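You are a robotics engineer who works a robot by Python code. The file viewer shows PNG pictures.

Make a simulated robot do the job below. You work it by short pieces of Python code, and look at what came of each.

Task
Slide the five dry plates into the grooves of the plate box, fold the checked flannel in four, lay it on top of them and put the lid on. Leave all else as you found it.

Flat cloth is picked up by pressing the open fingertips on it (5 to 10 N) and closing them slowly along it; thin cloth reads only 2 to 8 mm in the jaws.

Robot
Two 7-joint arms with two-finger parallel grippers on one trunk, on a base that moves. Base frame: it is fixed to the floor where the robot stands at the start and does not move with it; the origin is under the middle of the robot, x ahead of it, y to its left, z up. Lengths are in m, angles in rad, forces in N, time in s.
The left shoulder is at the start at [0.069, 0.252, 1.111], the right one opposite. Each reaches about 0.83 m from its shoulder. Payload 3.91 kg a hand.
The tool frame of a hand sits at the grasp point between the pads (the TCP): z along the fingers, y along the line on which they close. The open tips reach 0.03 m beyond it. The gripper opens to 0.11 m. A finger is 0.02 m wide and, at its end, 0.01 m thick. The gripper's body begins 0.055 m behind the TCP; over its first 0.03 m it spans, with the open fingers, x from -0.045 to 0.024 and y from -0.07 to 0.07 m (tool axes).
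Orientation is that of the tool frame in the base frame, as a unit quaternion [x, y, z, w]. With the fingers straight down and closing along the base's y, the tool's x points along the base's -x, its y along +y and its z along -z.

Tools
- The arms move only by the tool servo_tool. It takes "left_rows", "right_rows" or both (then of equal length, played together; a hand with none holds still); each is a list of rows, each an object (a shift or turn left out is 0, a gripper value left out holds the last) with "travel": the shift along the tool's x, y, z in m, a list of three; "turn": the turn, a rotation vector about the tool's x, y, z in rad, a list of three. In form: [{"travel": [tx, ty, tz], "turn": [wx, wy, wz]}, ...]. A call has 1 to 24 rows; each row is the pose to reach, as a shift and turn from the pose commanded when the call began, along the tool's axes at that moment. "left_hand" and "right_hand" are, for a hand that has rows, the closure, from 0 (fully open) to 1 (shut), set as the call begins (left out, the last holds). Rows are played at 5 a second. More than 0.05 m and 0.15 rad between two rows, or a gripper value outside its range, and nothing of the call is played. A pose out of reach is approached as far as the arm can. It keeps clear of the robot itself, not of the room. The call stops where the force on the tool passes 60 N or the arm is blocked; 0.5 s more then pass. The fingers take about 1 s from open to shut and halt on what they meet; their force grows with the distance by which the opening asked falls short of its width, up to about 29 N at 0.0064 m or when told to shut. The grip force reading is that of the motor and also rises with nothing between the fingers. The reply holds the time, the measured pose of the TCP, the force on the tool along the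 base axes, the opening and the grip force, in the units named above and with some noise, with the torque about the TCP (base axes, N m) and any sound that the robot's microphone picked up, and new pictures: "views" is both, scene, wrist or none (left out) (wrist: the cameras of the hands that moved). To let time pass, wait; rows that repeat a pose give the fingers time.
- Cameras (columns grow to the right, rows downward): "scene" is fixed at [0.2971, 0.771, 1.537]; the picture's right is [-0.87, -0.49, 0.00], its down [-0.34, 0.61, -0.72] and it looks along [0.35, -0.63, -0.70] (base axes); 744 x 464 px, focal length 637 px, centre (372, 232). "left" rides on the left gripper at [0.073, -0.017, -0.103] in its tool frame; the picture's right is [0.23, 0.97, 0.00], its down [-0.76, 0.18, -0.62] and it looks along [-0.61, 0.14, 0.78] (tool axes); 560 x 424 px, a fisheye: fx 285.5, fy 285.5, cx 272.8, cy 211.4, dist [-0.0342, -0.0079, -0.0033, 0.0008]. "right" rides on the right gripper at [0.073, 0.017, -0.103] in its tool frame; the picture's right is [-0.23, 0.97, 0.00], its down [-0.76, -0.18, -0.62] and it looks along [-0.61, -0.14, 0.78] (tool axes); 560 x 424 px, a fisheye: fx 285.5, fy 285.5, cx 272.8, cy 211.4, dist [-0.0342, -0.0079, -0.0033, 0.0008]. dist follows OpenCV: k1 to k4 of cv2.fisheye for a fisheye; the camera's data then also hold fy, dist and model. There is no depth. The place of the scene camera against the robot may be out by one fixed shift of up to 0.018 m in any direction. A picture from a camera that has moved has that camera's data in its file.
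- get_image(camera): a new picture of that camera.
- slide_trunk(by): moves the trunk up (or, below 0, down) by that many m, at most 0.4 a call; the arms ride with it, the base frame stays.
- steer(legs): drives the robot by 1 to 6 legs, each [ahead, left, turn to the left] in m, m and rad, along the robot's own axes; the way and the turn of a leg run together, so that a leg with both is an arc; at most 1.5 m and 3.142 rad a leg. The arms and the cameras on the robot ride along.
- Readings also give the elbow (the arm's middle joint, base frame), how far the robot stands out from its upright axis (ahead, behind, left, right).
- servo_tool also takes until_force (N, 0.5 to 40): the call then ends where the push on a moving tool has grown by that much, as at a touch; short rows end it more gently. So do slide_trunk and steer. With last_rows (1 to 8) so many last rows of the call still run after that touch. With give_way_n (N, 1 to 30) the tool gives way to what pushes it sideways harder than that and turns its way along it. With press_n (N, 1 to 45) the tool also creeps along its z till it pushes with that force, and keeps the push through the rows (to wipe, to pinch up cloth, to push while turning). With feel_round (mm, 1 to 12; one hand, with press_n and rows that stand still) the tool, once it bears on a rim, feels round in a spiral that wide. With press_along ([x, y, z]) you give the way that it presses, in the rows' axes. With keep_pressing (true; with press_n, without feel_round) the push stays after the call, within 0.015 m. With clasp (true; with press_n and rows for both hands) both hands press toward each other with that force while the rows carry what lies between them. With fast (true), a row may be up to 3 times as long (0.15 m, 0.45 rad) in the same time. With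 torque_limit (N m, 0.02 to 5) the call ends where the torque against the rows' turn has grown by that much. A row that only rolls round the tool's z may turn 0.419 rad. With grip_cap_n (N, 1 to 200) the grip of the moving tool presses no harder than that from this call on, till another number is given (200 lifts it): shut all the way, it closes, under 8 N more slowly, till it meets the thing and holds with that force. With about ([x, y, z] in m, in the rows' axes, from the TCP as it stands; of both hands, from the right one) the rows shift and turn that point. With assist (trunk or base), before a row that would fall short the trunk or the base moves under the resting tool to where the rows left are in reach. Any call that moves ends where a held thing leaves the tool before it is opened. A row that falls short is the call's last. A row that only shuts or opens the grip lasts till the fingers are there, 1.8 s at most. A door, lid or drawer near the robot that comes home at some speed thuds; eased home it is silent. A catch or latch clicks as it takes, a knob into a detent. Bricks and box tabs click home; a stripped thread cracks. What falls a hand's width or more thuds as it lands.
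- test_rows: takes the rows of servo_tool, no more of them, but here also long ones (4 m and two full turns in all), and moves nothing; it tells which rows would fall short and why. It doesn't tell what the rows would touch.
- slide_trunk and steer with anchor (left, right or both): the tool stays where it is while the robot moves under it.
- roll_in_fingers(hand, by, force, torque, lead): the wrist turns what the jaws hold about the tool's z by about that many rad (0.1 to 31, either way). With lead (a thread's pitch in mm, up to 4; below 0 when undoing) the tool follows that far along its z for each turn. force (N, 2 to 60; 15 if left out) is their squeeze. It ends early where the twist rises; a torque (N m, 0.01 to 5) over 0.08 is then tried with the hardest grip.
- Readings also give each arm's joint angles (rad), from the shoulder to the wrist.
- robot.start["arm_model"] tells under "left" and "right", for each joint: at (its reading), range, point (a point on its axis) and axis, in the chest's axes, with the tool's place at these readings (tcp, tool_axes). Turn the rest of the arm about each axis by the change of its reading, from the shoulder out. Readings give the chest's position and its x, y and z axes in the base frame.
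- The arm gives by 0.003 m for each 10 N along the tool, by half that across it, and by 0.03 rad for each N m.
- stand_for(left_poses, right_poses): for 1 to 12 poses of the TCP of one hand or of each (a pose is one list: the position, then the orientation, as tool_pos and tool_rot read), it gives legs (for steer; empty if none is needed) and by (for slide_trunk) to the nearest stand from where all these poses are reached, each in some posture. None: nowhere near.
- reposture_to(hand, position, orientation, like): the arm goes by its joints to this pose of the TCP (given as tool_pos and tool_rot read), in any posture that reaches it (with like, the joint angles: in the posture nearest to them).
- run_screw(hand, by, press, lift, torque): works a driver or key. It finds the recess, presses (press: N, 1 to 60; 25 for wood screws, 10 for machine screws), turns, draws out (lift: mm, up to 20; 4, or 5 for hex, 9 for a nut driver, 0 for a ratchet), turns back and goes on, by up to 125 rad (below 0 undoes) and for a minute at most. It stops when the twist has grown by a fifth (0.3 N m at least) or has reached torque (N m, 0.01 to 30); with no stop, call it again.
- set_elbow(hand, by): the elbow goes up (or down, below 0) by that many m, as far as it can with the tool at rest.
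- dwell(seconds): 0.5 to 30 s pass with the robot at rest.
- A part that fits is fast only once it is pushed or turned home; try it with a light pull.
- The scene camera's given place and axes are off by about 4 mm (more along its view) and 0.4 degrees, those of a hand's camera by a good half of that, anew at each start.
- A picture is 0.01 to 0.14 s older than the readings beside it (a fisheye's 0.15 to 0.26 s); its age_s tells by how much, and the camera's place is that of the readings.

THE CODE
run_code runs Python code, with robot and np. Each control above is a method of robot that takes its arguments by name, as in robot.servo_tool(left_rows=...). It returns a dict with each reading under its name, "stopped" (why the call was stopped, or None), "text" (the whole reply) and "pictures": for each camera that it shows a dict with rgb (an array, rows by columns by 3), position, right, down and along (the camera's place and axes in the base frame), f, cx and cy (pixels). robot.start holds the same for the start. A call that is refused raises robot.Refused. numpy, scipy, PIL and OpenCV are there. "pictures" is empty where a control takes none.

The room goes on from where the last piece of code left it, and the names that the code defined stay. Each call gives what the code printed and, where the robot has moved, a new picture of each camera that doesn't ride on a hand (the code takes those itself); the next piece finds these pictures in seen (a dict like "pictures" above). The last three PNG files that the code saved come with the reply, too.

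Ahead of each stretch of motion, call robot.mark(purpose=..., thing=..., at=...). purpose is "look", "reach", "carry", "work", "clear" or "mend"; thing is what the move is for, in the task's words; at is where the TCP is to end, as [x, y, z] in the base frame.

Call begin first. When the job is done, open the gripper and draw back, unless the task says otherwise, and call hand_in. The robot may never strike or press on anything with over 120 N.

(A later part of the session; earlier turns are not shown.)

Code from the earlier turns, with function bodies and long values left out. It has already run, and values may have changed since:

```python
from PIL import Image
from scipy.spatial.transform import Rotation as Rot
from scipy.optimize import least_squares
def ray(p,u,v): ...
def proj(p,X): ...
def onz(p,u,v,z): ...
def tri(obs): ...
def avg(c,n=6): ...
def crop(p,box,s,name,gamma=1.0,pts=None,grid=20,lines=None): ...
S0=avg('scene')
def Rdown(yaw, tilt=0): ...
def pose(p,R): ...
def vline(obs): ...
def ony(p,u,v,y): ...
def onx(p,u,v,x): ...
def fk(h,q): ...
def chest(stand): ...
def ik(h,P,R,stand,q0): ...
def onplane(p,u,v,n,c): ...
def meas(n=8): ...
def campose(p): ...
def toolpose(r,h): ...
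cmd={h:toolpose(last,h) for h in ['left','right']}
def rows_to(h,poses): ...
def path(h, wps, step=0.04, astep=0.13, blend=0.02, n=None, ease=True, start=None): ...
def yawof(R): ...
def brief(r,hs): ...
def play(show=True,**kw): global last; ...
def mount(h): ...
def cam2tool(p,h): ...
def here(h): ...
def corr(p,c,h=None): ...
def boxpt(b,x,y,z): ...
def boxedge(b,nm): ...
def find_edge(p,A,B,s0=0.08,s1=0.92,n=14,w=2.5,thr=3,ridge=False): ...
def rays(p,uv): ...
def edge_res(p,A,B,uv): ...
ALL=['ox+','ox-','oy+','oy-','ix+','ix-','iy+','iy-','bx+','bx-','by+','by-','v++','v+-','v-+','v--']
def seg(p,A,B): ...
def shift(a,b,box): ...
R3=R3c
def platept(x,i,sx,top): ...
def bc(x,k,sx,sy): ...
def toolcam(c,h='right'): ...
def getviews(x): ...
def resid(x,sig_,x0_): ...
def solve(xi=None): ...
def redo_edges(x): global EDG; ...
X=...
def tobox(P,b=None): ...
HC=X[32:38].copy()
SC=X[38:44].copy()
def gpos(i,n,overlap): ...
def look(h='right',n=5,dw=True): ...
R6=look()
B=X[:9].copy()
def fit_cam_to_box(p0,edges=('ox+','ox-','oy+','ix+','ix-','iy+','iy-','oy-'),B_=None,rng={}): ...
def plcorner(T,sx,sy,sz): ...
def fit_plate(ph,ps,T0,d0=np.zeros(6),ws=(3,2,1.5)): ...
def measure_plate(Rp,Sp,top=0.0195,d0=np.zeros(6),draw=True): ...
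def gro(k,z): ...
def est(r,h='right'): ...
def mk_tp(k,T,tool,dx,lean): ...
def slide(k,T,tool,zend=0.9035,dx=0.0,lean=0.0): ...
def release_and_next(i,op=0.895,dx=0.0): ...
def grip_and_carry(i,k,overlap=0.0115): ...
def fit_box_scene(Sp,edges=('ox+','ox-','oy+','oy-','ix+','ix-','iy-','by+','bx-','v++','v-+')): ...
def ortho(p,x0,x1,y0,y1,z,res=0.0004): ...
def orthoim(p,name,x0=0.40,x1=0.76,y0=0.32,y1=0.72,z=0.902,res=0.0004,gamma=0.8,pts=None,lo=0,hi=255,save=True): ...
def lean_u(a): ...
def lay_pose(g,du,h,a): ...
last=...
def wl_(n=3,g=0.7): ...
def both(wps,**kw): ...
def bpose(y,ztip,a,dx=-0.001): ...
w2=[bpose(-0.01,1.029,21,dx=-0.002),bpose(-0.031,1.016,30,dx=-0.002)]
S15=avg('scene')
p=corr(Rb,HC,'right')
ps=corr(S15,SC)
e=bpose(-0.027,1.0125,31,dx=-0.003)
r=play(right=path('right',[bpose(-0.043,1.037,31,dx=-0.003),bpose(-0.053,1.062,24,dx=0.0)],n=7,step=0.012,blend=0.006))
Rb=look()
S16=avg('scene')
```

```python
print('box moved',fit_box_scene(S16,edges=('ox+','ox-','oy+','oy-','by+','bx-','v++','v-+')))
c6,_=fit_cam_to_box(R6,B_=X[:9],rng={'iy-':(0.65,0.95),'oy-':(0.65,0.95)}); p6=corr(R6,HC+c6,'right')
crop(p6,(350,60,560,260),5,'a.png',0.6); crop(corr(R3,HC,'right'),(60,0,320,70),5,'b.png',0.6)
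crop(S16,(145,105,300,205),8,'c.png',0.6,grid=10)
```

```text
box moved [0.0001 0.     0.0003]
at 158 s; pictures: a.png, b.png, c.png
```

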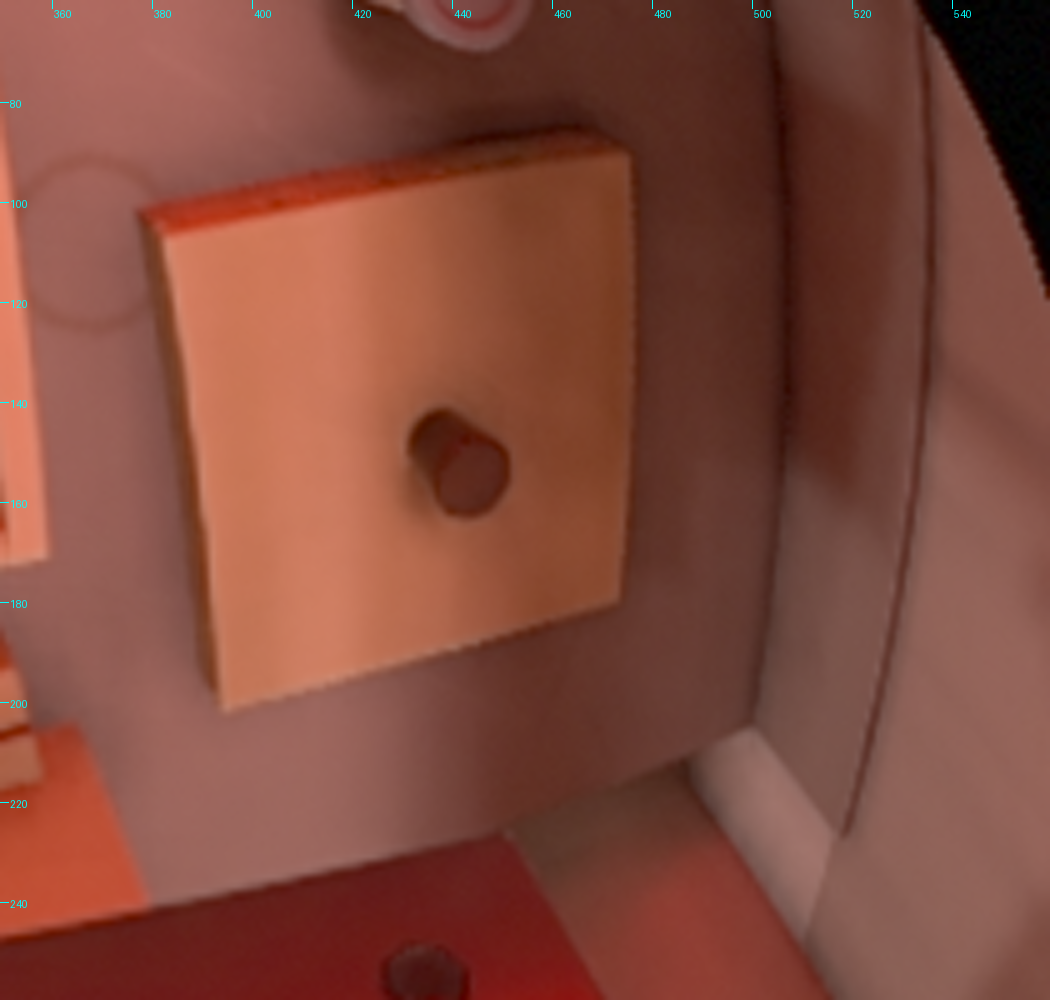

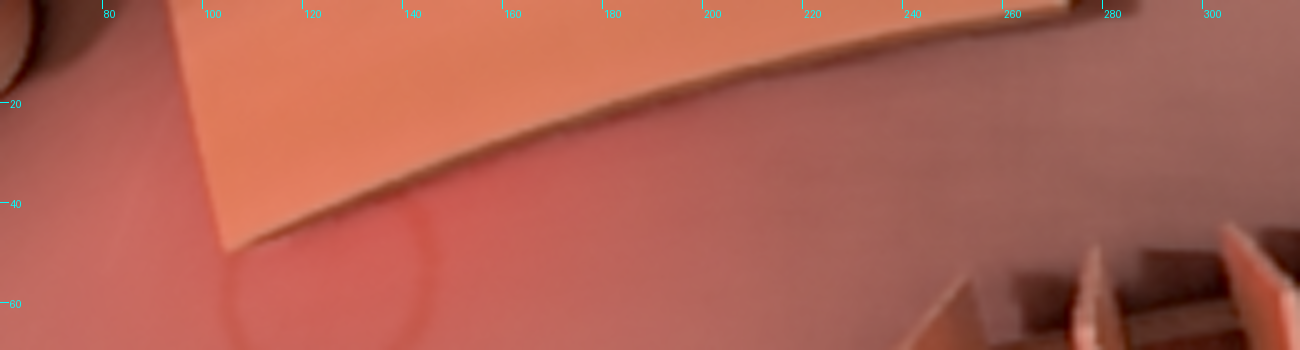

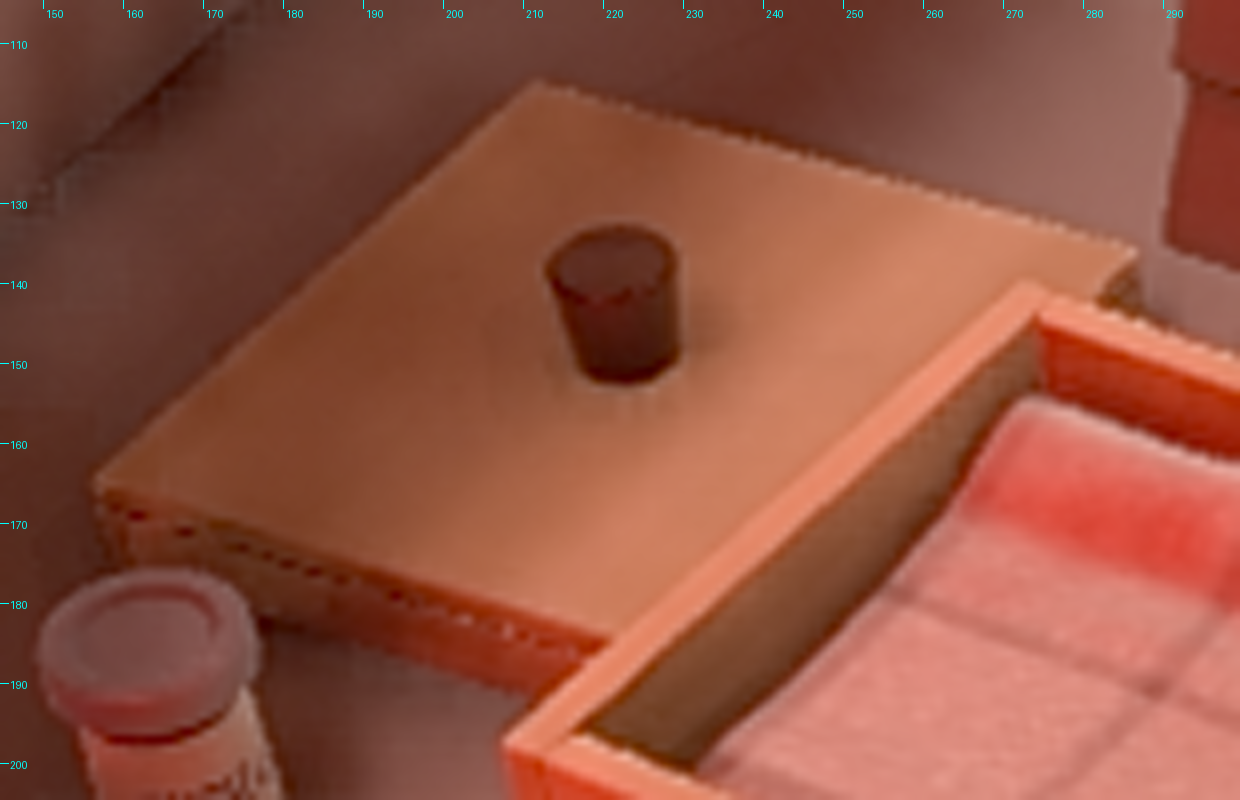

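```python
ps=corr(S16,SC); p3=corr(R3,HC,'right')
obs=[(p6,-1,1,1,(382.3,106.7)),(p6,1,1,1,(476,89.7)),(p6,1,-1,1,(473.5,179.5)),(p6,-1,-1,1,(394.3,202)),(p6,-1,1,0,(377,100.8)),(ps,1,1,1,(156,164.8)),(ps,1,-1,1,(211.3,114.3)),(ps,-1,-1,1,(287.2,135.6)),(p3,-1,1,1,(104.5,50.3))]
def lidpt(l,sx,sy,top): return boxpt(l,sx*l[3],sy*l[4],l[7] if top else l[8])
def mkl(v): return np.r_[v[:5],0,0,v[5],0.9005]
s=least_squares(lambda v: np.concatenate([proj(p_,lidpt(mkl(v),sx,sy,t))-uv for p_,sx,sy,t,uv in obs]),[0.91,0.167,0.1,0.074,0.075,0.925],x_scale=0.001); LD=mkl(s.x); print(LD,s.fun.round(1))
Ed=[(p6,['ox+','ox-','oy+','oy-']),(ps,['ox+','oy-'])]
E=[(p_,e,find_edge(p_,*boxedge(LD,e),w=1.5,n=12)) for p_,es in Ed for e in es]+[(ps,'oy+',find_edge(ps,*boxedge(LD,'oy+'),w=1.5,s0=0.45)),(p3,'ox-',find_edge(p3,*boxedge(LD,'ox-'),w=2,s0=0.2,s1=0.9))]
s=least_squares(lambda v: np.concatenate([proj(p_,lidpt(mkl(v),sx,sy,t))-uv for p_,sx,sy,t,uv in obs]+[edge_res(p_,*boxedge(mkl(v),e),uv) for p_,e,uv in E if len(uv)]),s.x,x_scale=0.001,loss='soft_l1',f_scale=0.5); LD=mkl(s.x); print(LD,np.degrees(LD[2]))
K=tri([(p6,444,154.2),(ps,220.8,137.8)]); print('knob top',K, 'dia',np.linalg.norm(onz(ps,212.6,138,K[0][2])-onz(ps,229,137.8,K[0][2])), np.linalg.norm(onz(ps,215.3,148,LD[7])-onz(ps,229.5,148,LD[7])))
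def Rlid(yaw,tilt): return Rdown(yaw-180,-tilt)
print(Rlid(6,22).apply([0,0,1]))
kc=np.r_[LD[:2],LD[7]]
Rk=Rlid(np.degrees(LD[2]),22); zk=Rk.apply([0,0,1])
tip=np.r_[LD[:2],LD[7]+0.014]+zk*0.008; gk=tip-zk*0.03; print('tip',tip,'tcp',gk)
Rk2=Rlid(np.degrees(B[2]),22)
cmd['right']=est(last)
print(robot.test_rows(right_rows=rows_to('right',[(np.array([0.84,0.17,1.07]),Rk),(gk+[0,0,0.05],Rk),(gk,Rk),(gk+[0,0,0.15],Rk),(np.r_[B[0]-0.01,B[1],gk[2]+0.15],Rk2),(np.r_[B[0]-0.01,B[1],gk[2]+0.10],Rk2)]))['text'])
```

```text
[0.904  0.1667 0.0946 0.0741 0.0757 0.     0.     0.9216 0.9005] [-0.  -0.3 -0.3  0.1  0.1  0.3 -0.2  0.1 -0.2  0.6 -0.2 -0.1 -0.1  0.4
 -0.1  0.  -0.3 -0.2]
[0.9035 0.1668 0.0945 0.074  0.0754 0.     0.     0.922  0.9005] 5.415318552505186
knob top (array([0.9006, 0.1706, 0.9485]), [0.00012485956752779945, 0.00012485956752779665]) dia 0.02552383565637335 0.02273038062966703
[ 0.3726  0.0392 -0.9272]
tip [0.9065 0.1671 0.9286] tcp [0.8953 0.166  0.9564]
every row is in reach
at 158 s; pictures: scene
```

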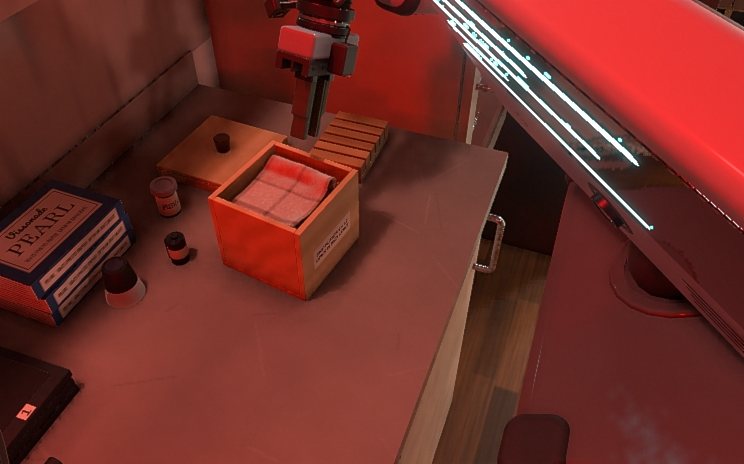

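```python
robot.mark(purpose='reach',thing='lid',at=list(map(float,gk)))
r=play(right=path('right',[(np.array([0.83,0.172,1.075]),Rk),(gk-zk*0.05,Rk)],step=0.03,astep=0.1,blend=0.03),right_hand=0.55)
R17=look(); p=corr(R17,HC,'right'); S17=avg('scene')
crop(p,(60,0,480,300),3,'a.png',0.7,lines=[seg(p,*boxedge(LD,e)) for e in ALL[:4]],pts=[proj(p,np.r_[LD[:2],0.946]),proj(p,np.r_[LD[:2],LD[7]])])
```

```text
right t 160.2 pos [0.8759 0.164  1.002 ] yaw -174.38 z [ 0.368  0.038 -0.929] F [0.5, -0.3, 0.4] T [0.0, 0.02, -0.02] open 0.0498 grip 0.0 
   q [2.29, 0.688, -1.717, 1.161, -1.613, 1.292, 0.548] elbow [0.5391, 0.0033, 1.1568] stopped: None
    ["right joints allow a turn about the tool's z of: [2.443, -3.491]"]
tool [0.8758 0.1646 1.0043] yaw -174.46 [ 0.3708  0.0385 -0.9279]
at 161 s; pictures: scene, a.png
```

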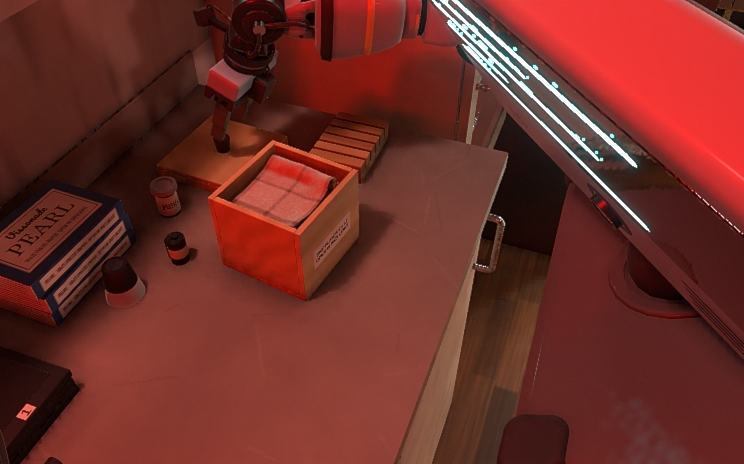

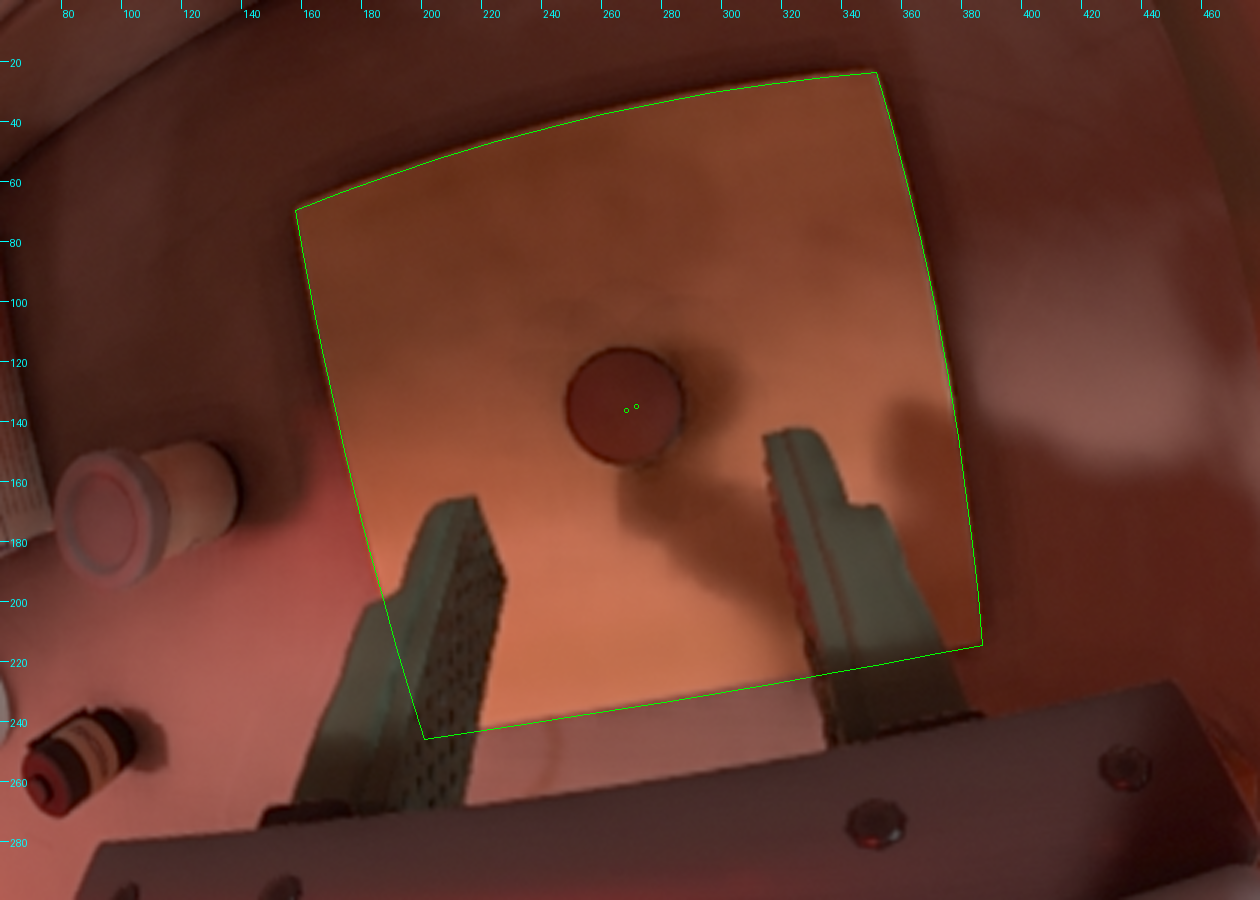

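```python
cmd['right']=est(last); gk2=gk+np.array([0.0008,0.0003,0.0005])
r=play(right=path('right',[(gk2,Rk)],n=6),until_force=5)
if not r['stopped']:
    r=play(right=[(gk2,Rk)]*2,right_hand=1.0)
    R18=look(); p=corr(R18,HC,'right')
    crop(p,(40,0,500,300),3,'a.png',0.7,lines=[seg(p,*boxedge(LD,e)) for e in ALL[:4]])
```

```text
right t 163.2 pos [0.8954 0.166  0.9562] yaw -174.40 z [ 0.377  0.036 -0.925] F [0.5, 0.3, -0.8] T [0.01, -0.03, -0.01] open 0.0498 grip 0.1 
   q [2.201, 0.634, -1.721, 1.052, -1.634, 1.204, 0.506] elbow [0.5498, 0.0201, 1.1355] stopped: None
    ["right joints allow a turn about the tool's z of: [2.443, -3.491]"]
right t 163.9 pos [0.8954 0.166  0.9562] yaw -174.40 z [ 0.377  0.036 -0.925] F [-0.2, -0.2, 0.8] T [-0.01, -0.01, 0.01] open 0.0248 grip 28.5 
   q [2.201, 0.634, -1.721, 1.052, -1.635, 1.204, 0.508] elbow [0.5498, 0.0201, 1.1355] stopped: None
    ["right joints allow a turn about the tool's z of: [2.443, -3.491]"]
tool [0.897  0.167  0.9573] yaw -174.31 [ 0.3774  0.0358 -0.9254]
at 164 s; pictures: scene, a.png
```

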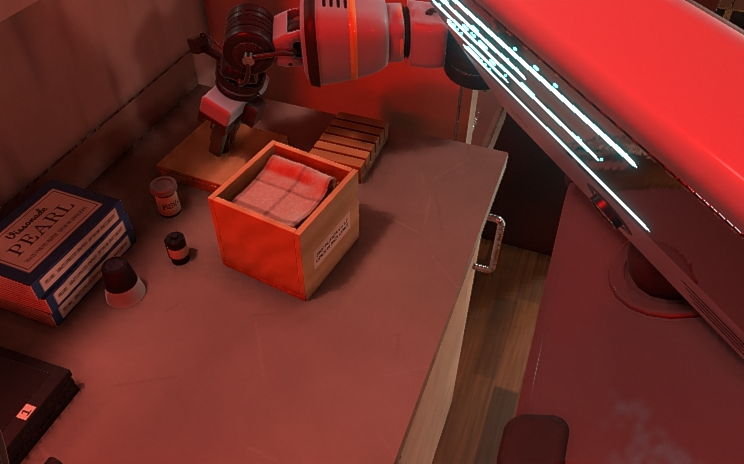

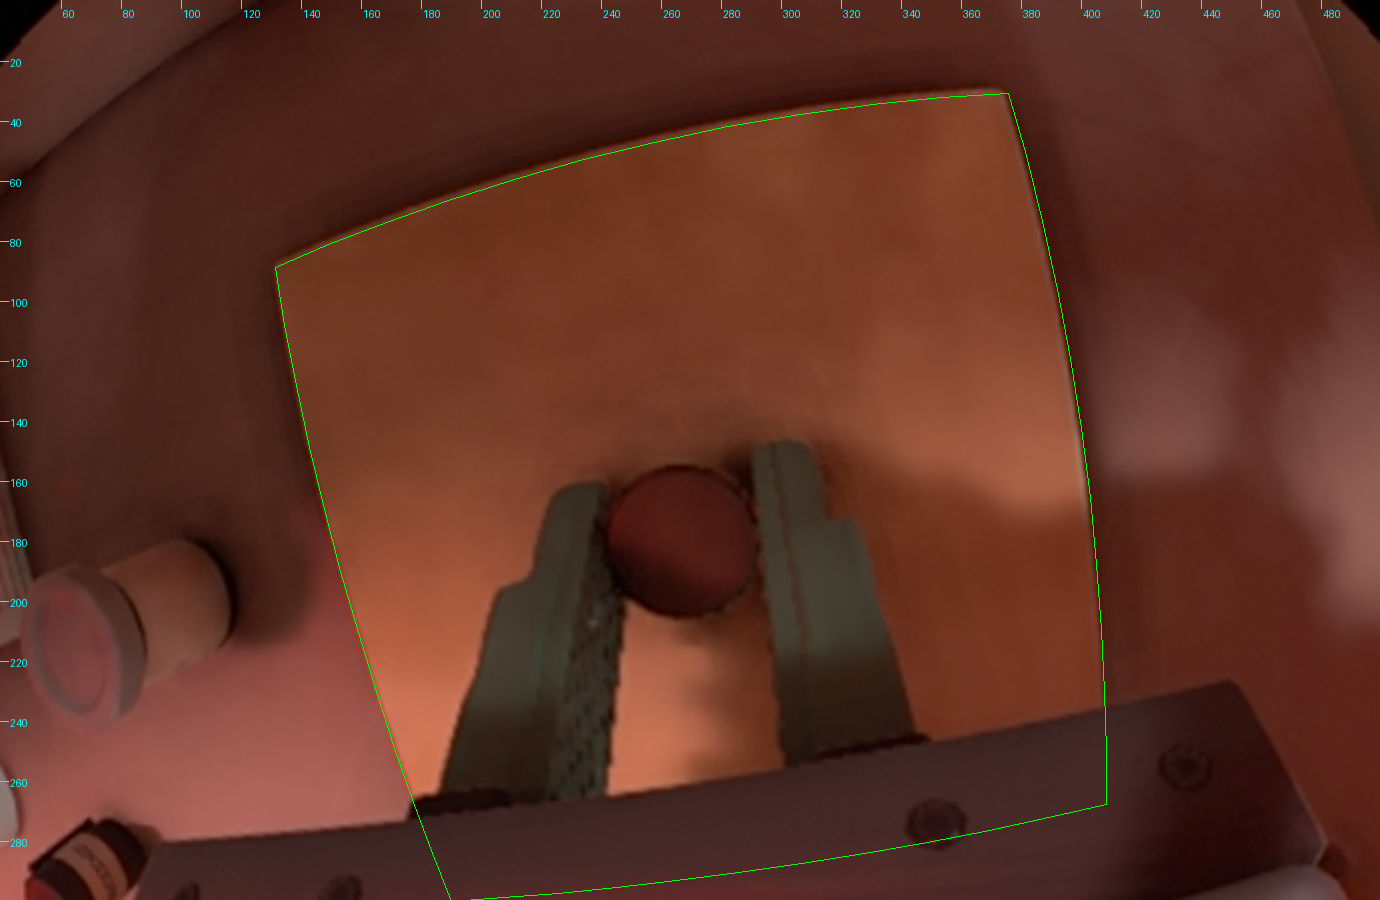

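```python
t0=est(last); cmd['right']=t0
Lc=np.r_[LD[:2],LD[7]]+np.array([0.0007,0.0002,0]); Ryl=Rot.from_euler('z',LD[2])
lrel=(Ryl.inv().apply(t0[0]-Lc),Ryl.inv()*t0[1])
def lidpose(z,d=(0,0)):
    Rz=Rot.from_euler('z',B[2]); return (np.r_[B[0]+d[0],B[1]+d[1],z]+Rz.apply(lrel[0]),Rz*lrel[1])
e=lidpose(1.054)
robot.mark(purpose='carry',thing='lid',at=list(map(float,lidpose(1.028)[0])))
pp=path('right',[(t0[0]+[-0.008,0.005,0.145],t0[1]),lidpose(1.07,(0.015,-0.008)),e],step=0.025,blend=0.022); print(len(pp))
print(min([(np.round(P_[2]-lrel[0][2]-0.0215,3)) for P_,_ in pp if P_[0]-lrel[0][0]<0.7625+0.085]))
r=play(right=pp)
R19=look(); S19=avg('scene'); ps=corr(S19,SC)
t1=est(last); Rl=t1[1]*lrel[1].inv(); Pl=t1[0]-Rl.apply(lrel[0]); print(Pl,Rl.as_rotvec())
def lcorner(T,sx,sy,dz): return T[0]+T[1].apply([sx*LD[3],sy*LD[4],-dz])
HL=LD[7]-LD[8]
LE=[((1,1,0),(1,-1,0)),((1,-1,0),(-1,-1,0)),((-1,-1,0),(-1,1,0)),((-1,1,0),(1,1,0)),((-1,-1,HL),(-1,1,HL)),((-1,1,HL),(1,1,HL))]
crop(ps,(180,90,390,310),5,'a.png',0.6,lines=[seg(ps,lcorner((Pl,Rl),*a),lcorner((Pl,Rl),*b)) for a,b in LE])
crop(R19,(40,0,500,300),3,'b.png',0.7)
print('in-hand shift',shift(R18,R19,(235,140,300,215)))
```

```text
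17
1.033
right t 168.1 pos [0.6874 0.2829 1.0884] yaw -179.42 z [ 0.382  0.004 -0.924] F [0.8, -0.5, -1.7] T [-0.02, 0.02, -0.03] open 0.0248 grip 28.9 
   q [2.539, 0.705, -1.669, 1.88, -1.559, 1.559, 1.307] elbow [0.5136, -0.0095, 1.2267] stopped: None
    ["right joints allow a turn about the tool's z of: [1.571, -4.189]"]
tool [0.6881 0.2849 1.0892] yaw -179.48 [ 0.3807  0.0026 -0.9247]
[0.6959 0.2837 1.0541] [ 0.001  -0.0026  0.0056]
in-hand shift [-0.1505  2.7993]
at 169 s; pictures: scene, a.png, b.png
```

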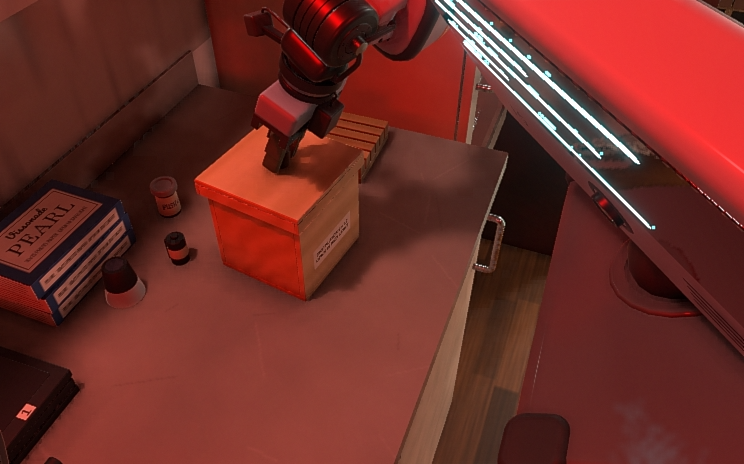

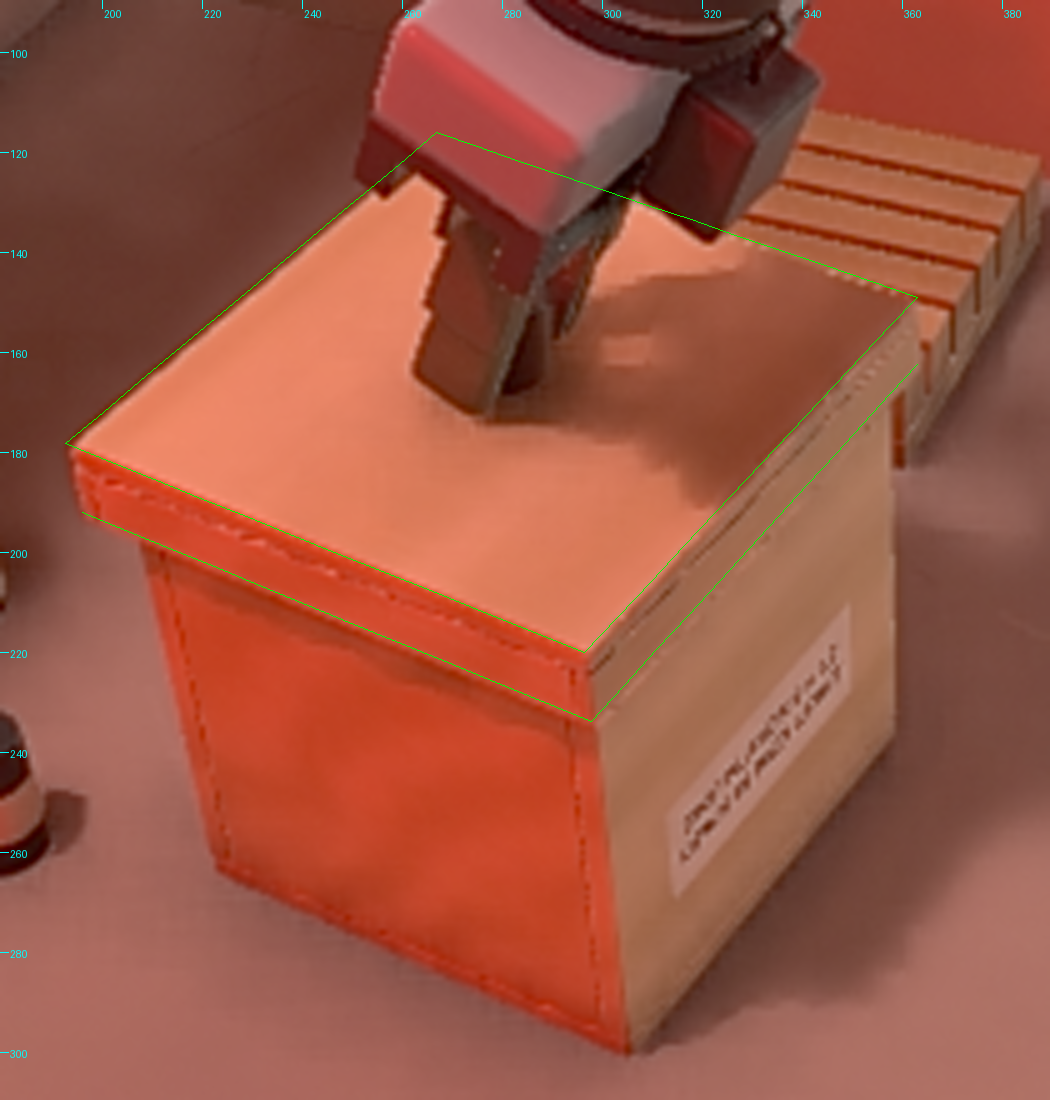

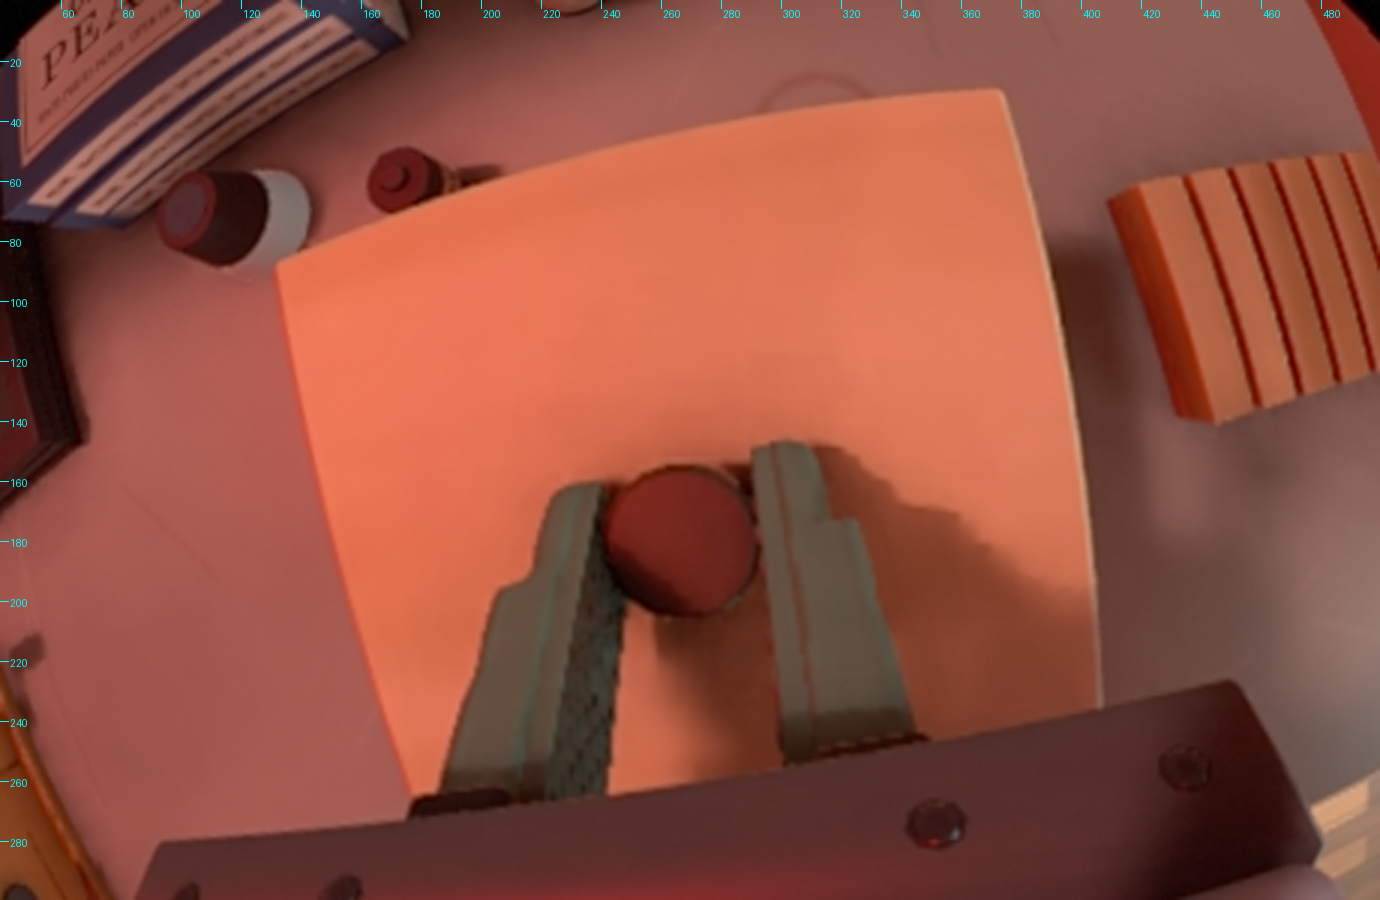

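```python
def fit_lid(ps,T0,ph=None,s=np.array([0.002,0.002,0.001,0.006,0.006,0.01]),rg=None):
    rg=rg or [(0.05,0.75),(0.68,0.92),(0.1,0.9),(0.08,0.92),(0.1,0.9),(0.08,0.75)]
    d=np.zeros(6); mk=lambda d:(T0[0]+d[:3],Rot.from_rotvec(d[3:])*T0[1])
    for w in (2.0,1.5):
        T=mk(d); E=[(ps,e,find_edge(ps,lcorner(T,*e[0]),lcorner(T,*e[1]),w=w,n=12,s0=a,s1=b),0.4) for e,(a,b) in zip(LE,rg)]
        if ph is not None: E+=[(ph,e,find_edge(ph,lcorner(T,*e[0]),lcorner(T,*e[1]),w=3,n=8,s0=a,s1=b),3.0) for e,(a,b) in [(LE[0],(0.1,0.9)),(LE[1],(0.1,0.7)),(LE[3],(0.3,0.9))]]
        f=lambda d: np.concatenate([d/s]+[edge_res(p_,lcorner(mk(d),*e[0]),lcorner(mk(d),*e[1]),uv)/sg for p_,e,uv,sg in E if len(uv)])
        d=least_squares(f,d,loss='soft_l1',x_scale=s).x
    T=mk(d); print([(len(uv),round(float(np.median(edge_res(p_,lcorner(T,*e[0]),lcorner(T,*e[1]),uv))),2)) for p_,e,uv,sg in E if len(uv)])
    print('lid rel. box',tobox(T[0],B),'rot',T[1].as_rotvec()-[0,0,B[2]]); return T
TL=fit_lid(ps,(Pl,Rl),corr(R19,HC,'right'))
TL2=fit_lid(ps,(Pl,Rl),None,s=np.array([0.003,0.003,0.003,0.01,0.01,0.01]))
print('box',fit_box_scene(S19,edges=('by+','bx-','v++','v-+')))
# the same fit on the lid as it lay on the counter, as a check of bias
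_=fit_lid(corr(S16,SC),(np.r_[LD[:2],LD[7]],Ryl),None,rg=[(0.05,0.9),(0.1,0.9),(0.02,0.08),(0.5,0.92),(0.0,0.01),(0.55,0.75)]); print(_[0]-np.r_[LD[:2],LD[7]])
```

```text
[(12, 0.12), (12, 0.03), (12, -0.07), (12, 0.49), (12, 0.29), (12, -0.41), (8, -0.6), (8, 0.64), (8, -0.16)]
lid rel. box [0.0009 0.0023 1.053 ] rot [0.0112 0.0001 0.004 ]
[(12, 0.07), (12, 0.02), (12, -0.08), (12, 0.48), (12, 0.24), (12, -0.49)]
lid rel. box [0.0016 0.0014 1.0521] rot [ 0.0092 -0.0016  0.0032]
box [ 0.0002 -0.0001  0.0009]
[(12, -0.0), (12, -0.02), (12, 0.01), (12, -0.04), (11, -0.1)]
lid rel. box [ 0.2086 -0.1156  0.9221] rot [-0.0008 -0.0007  0.0874]
[ 0.0004 -0.      0.0001]
at 169 s; pictures: none, as the robot has not moved
```

```python
cmd['right']=t1
Tl=(np.r_[boxpt(B,0.0011,0.0020,0)[:2],1.0532],Rot.from_rotvec([0.005,-0.001,B[2]+0.003]))
lrel=(Tl[1].inv().apply(t1[0]-Tl[0]),Tl[1].inv()*t1[1])
zs=[1.051,1.048,1.0455,1.0435,1.042,1.0405,1.039,1.037,1.035,1.033,1.031,1.0295,1.028,1.0265,1.025,1.0235,1.022]
robot.mark(purpose='carry',thing='lid',at=list(map(float,lidpose(1.027)[0])))
r=play(right=[lidpose(z) for z in zs],until_force=5)
t2=est(last); zl=t2[0][2]-lrel[0][2]; print('lid top',zl)
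if r['stopped']: cmd['right']=lidpose(zl)
R20=look(); S20=avg('scene'); ps=corr(S20,SC)
TL=fit_lid(ps,(np.r_[B[:2],zl],Rot.from_euler('z',B[2])),None,s=np.array([0.002,0.002,0.0015,0.02,0.02,0.01]))
crop(ps,(180,100,390,310),5,'a.png',0.6,lines=[seg(ps,lcorner(TL,*a),lcorner(TL,*b)) for a,b in LE])
crop(R20,(40,0,500,300),3,'b.png',0.7)
```

```text
right t 172.4 pos [0.6867 0.2802 1.0617] yaw 179.89 z [ 0.381 -0.    -0.925] F [0.8, 0.2, -0.1] T [0.05, -0.05, -0.03] open 0.0248 grip 29.4 
   q [2.496, 0.723, -1.686, 1.918, -1.606, 1.529, 1.34] elbow [0.5172, -0.0082, 1.2144] stopped: stopped in row 16 (right hand): the force on the tool changed by as much as was asked; the commanded pose now lies on the row's line, as far along as the tool got
    ["right joints allow a turn about the tool's z of: [1.571, -4.189]", "stopped in row 16 (right hand): the force on the tool changed by as much as was asked; the commanded pose now lies on the row's line, as far along as the tool got"]
lid top 1.0270533038339502
tool [0.6874 0.2813 1.0637] yaw -179.98 [ 0.3798 -0.0008 -0.9251]
[(12, 0.08), (9, -0.03), (11, -0.16), (12, 0.39), (12, 0.52), (12, -0.45)]
lid rel. box [ 0.0008 -0.001   1.0268] rot [ 0.0104  0.0025 -0.0051]
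at 173 s; pictures: scene, a.png, b.png
```

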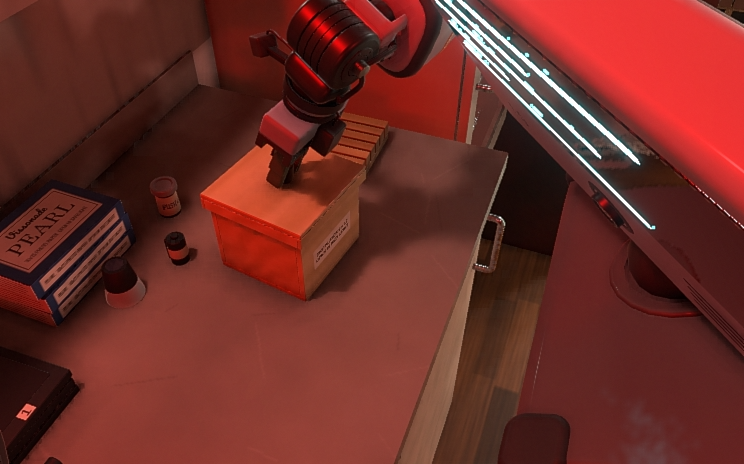

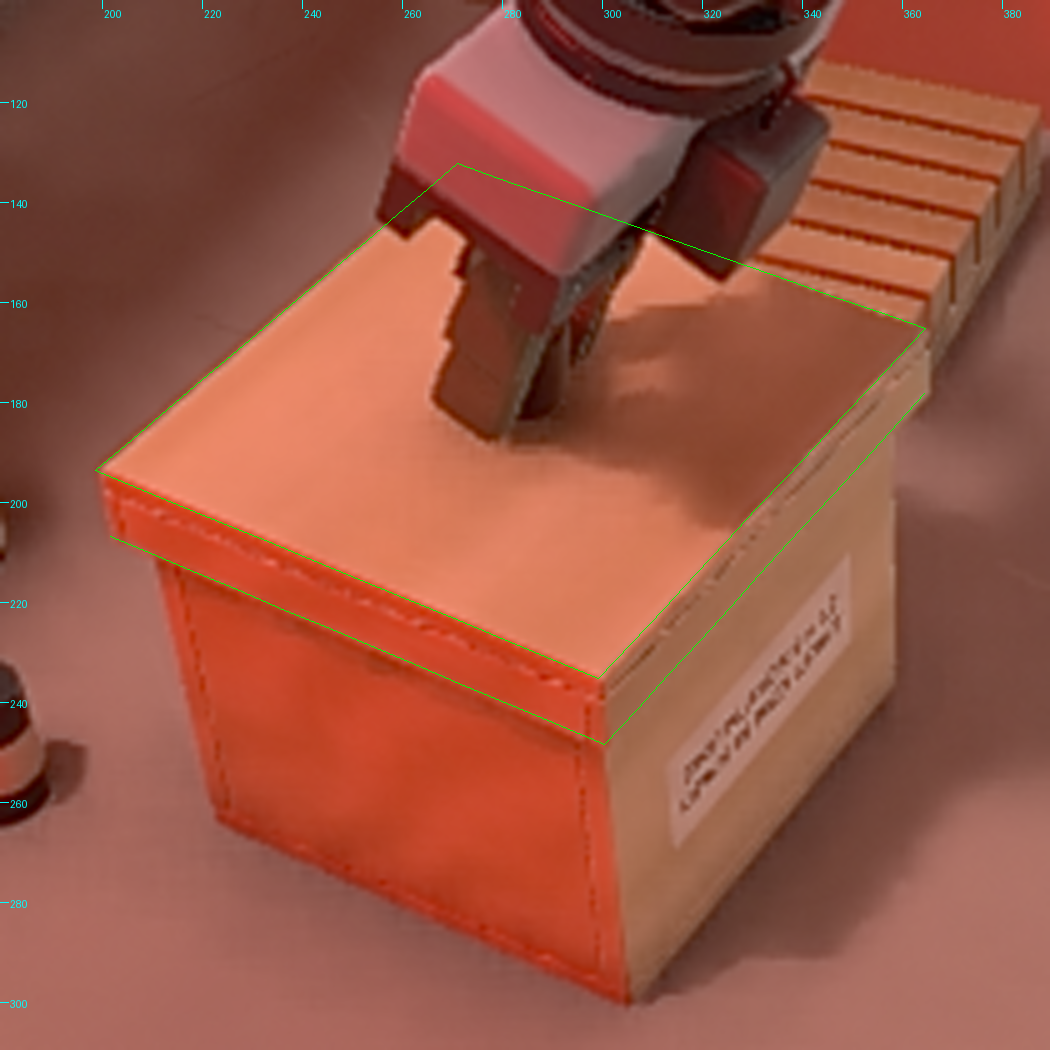

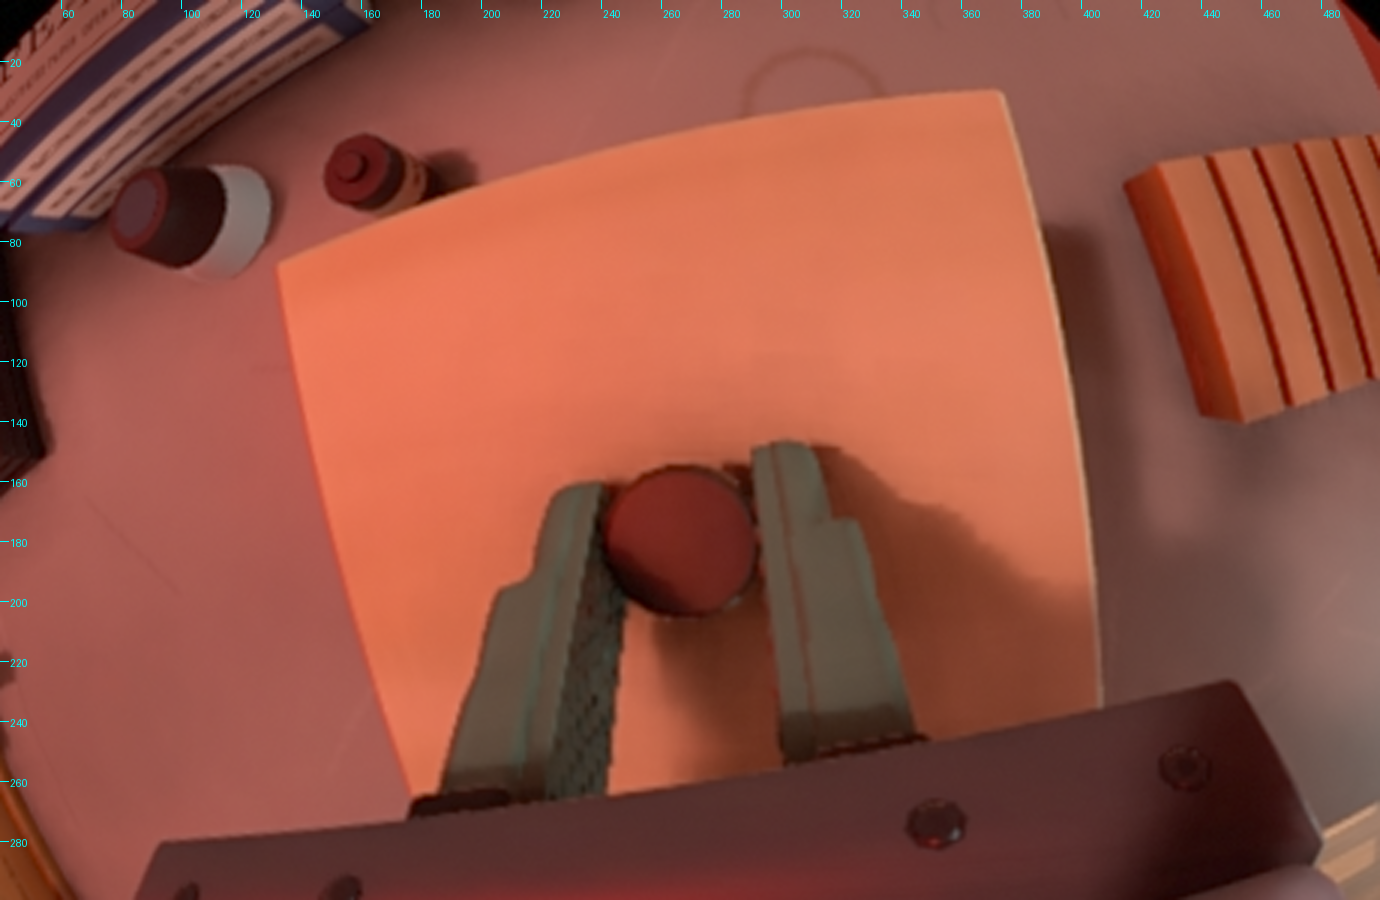

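```python
robot.mark(purpose='work',thing='lid',at=list(map(float,cmd['right'][0])))
pa=cmd['right'][1].inv().apply([0,0,-1])
r=play(right=[cmd['right']]*6,press_n=10,press_along=[float(v) for v in pa])
print('lid top',est(last)[0][2]-lrel[0][2])
S21=avg('scene'); TL=fit_lid(corr(S21,SC),TL,None,s=np.array([0.002,0.002,0.0015,0.02,0.02,0.01]))
```

```text
right t 174.2 pos [0.6866 0.2803 1.0617] yaw 179.84 z [ 0.384 -0.004 -0.923] F [1.1, -0.5, 6.9] T [0.07, -0.09, 0.06] open 0.0248 grip 29.7 
   q [2.494, 0.723, -1.684, 1.918, -1.611, 1.529, 1.342] elbow [0.5172, -0.0082, 1.2144] stopped: None
    ["right joints allow a turn about the tool's z of: [1.571, -4.189]"]
lid top 1.026937567431946
[(12, 0.08), (10, -0.06), (12, -0.09), (12, 0.4), (12, 0.4), (12, -0.49)]
lid rel. box [ 0.001  -0.0013  1.0266] rot [ 0.0097  0.0037 -0.0068]
at 174 s; pictures: scene
```

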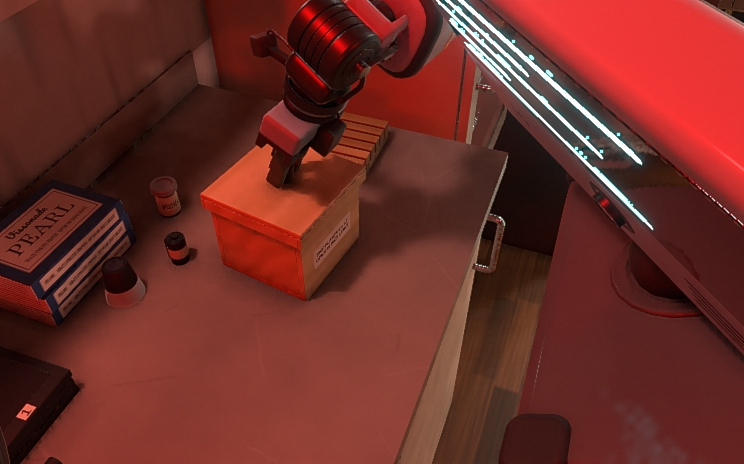

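```python
c=cmd['right']; zt_=c[1].apply([0,0,1]); end=np.array([0.56,0.20,1.15])
robot.mark(purpose='clear',thing='lid',at=list(map(float,end)))
r=play(right=[(c[0]+[0,0,0.0015],c[1])],right_hand=0.55,show=False); print(r['right_opening'],r['right_force'])
pp=path('right',[(c[0]-zt_*0.06,c[1]),(end,Rlid(0,12))],step=0.03,blend=0.02)
r=play(right=pp,left=[cmd['left']]*len(pp),right_hand=0.0,left_hand=0.0)
robot.dwell(seconds=1.0)
S22=avg('scene'); ps=corr(S22,SC); R22=avg('right')
TL=fit_lid(ps,TL,None,s=np.array([0.002,0.002,0.0015,0.02,0.02,0.01]),rg=[(0.05,0.95),(0.05,0.95),(0.1,0.9),(0.08,0.92),(0.1,0.9),(0.08,0.75)])
print('box',fit_box_scene(S22,edges=('by+','bx-','v++','v-+')))
crop(ps,(180,100,400,310),5,'a.png',0.6)
Image.fromarray(np.vstack([S0['rgb'],S22['rgb']]).clip(0,255).astype(np.uint8)).save('b.png')
L22=avg('left'); crop(L22,(0,0,560,424),2,'c.png',0.7,grid=50)
```

```text
0.0497 [-0.7, -2.0, 2.6]
left t 177.0 pos [0.4694 0.7822 1.1567] yaw -74.73 z [-0.001 -0.002 -1.   ] F [-0.3, -0.3, -0.1] T [-0.05, -0.03, 0.02] open 0.1099 grip 0.0 
   q [2.69, 1.129, -1.534, 1.93, 2.058, -2.011, -0.543] elbow [0.2551, 0.9462, 1.2053] stopped: None
right t 177.0 pos [0.5606 0.202  1.1465] yaw -179.90 z [ 0.205 -0.002 -0.979] F [-0.3, 0.2, 0.4] T [0.0, 0.02, -0.01] open 0.11 grip 0.2 
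   q [2.712, 0.97, -1.525, 2.128, -1.162, 1.805, 1.353] elbow [0.4512, -0.0824, 1.2366] stopped: None
    ["left joints allow a turn about the tool's z of: [2.443, -3.491]", "right joints allow a turn about the tool's z of: [1.571, -4.363]"]
[(12, 0.01), (12, -0.03), (12, -0.3), (12, 0.36), (11, 0.61), (12, -0.62)]
lid rel. box [0.0007 0.     1.0267] rot [-0.      0.0009 -0.0088]
box [ 0.0002 -0.0001  0.0009]
at 178 s; pictures: scene, a.png, b.png, c.png
```

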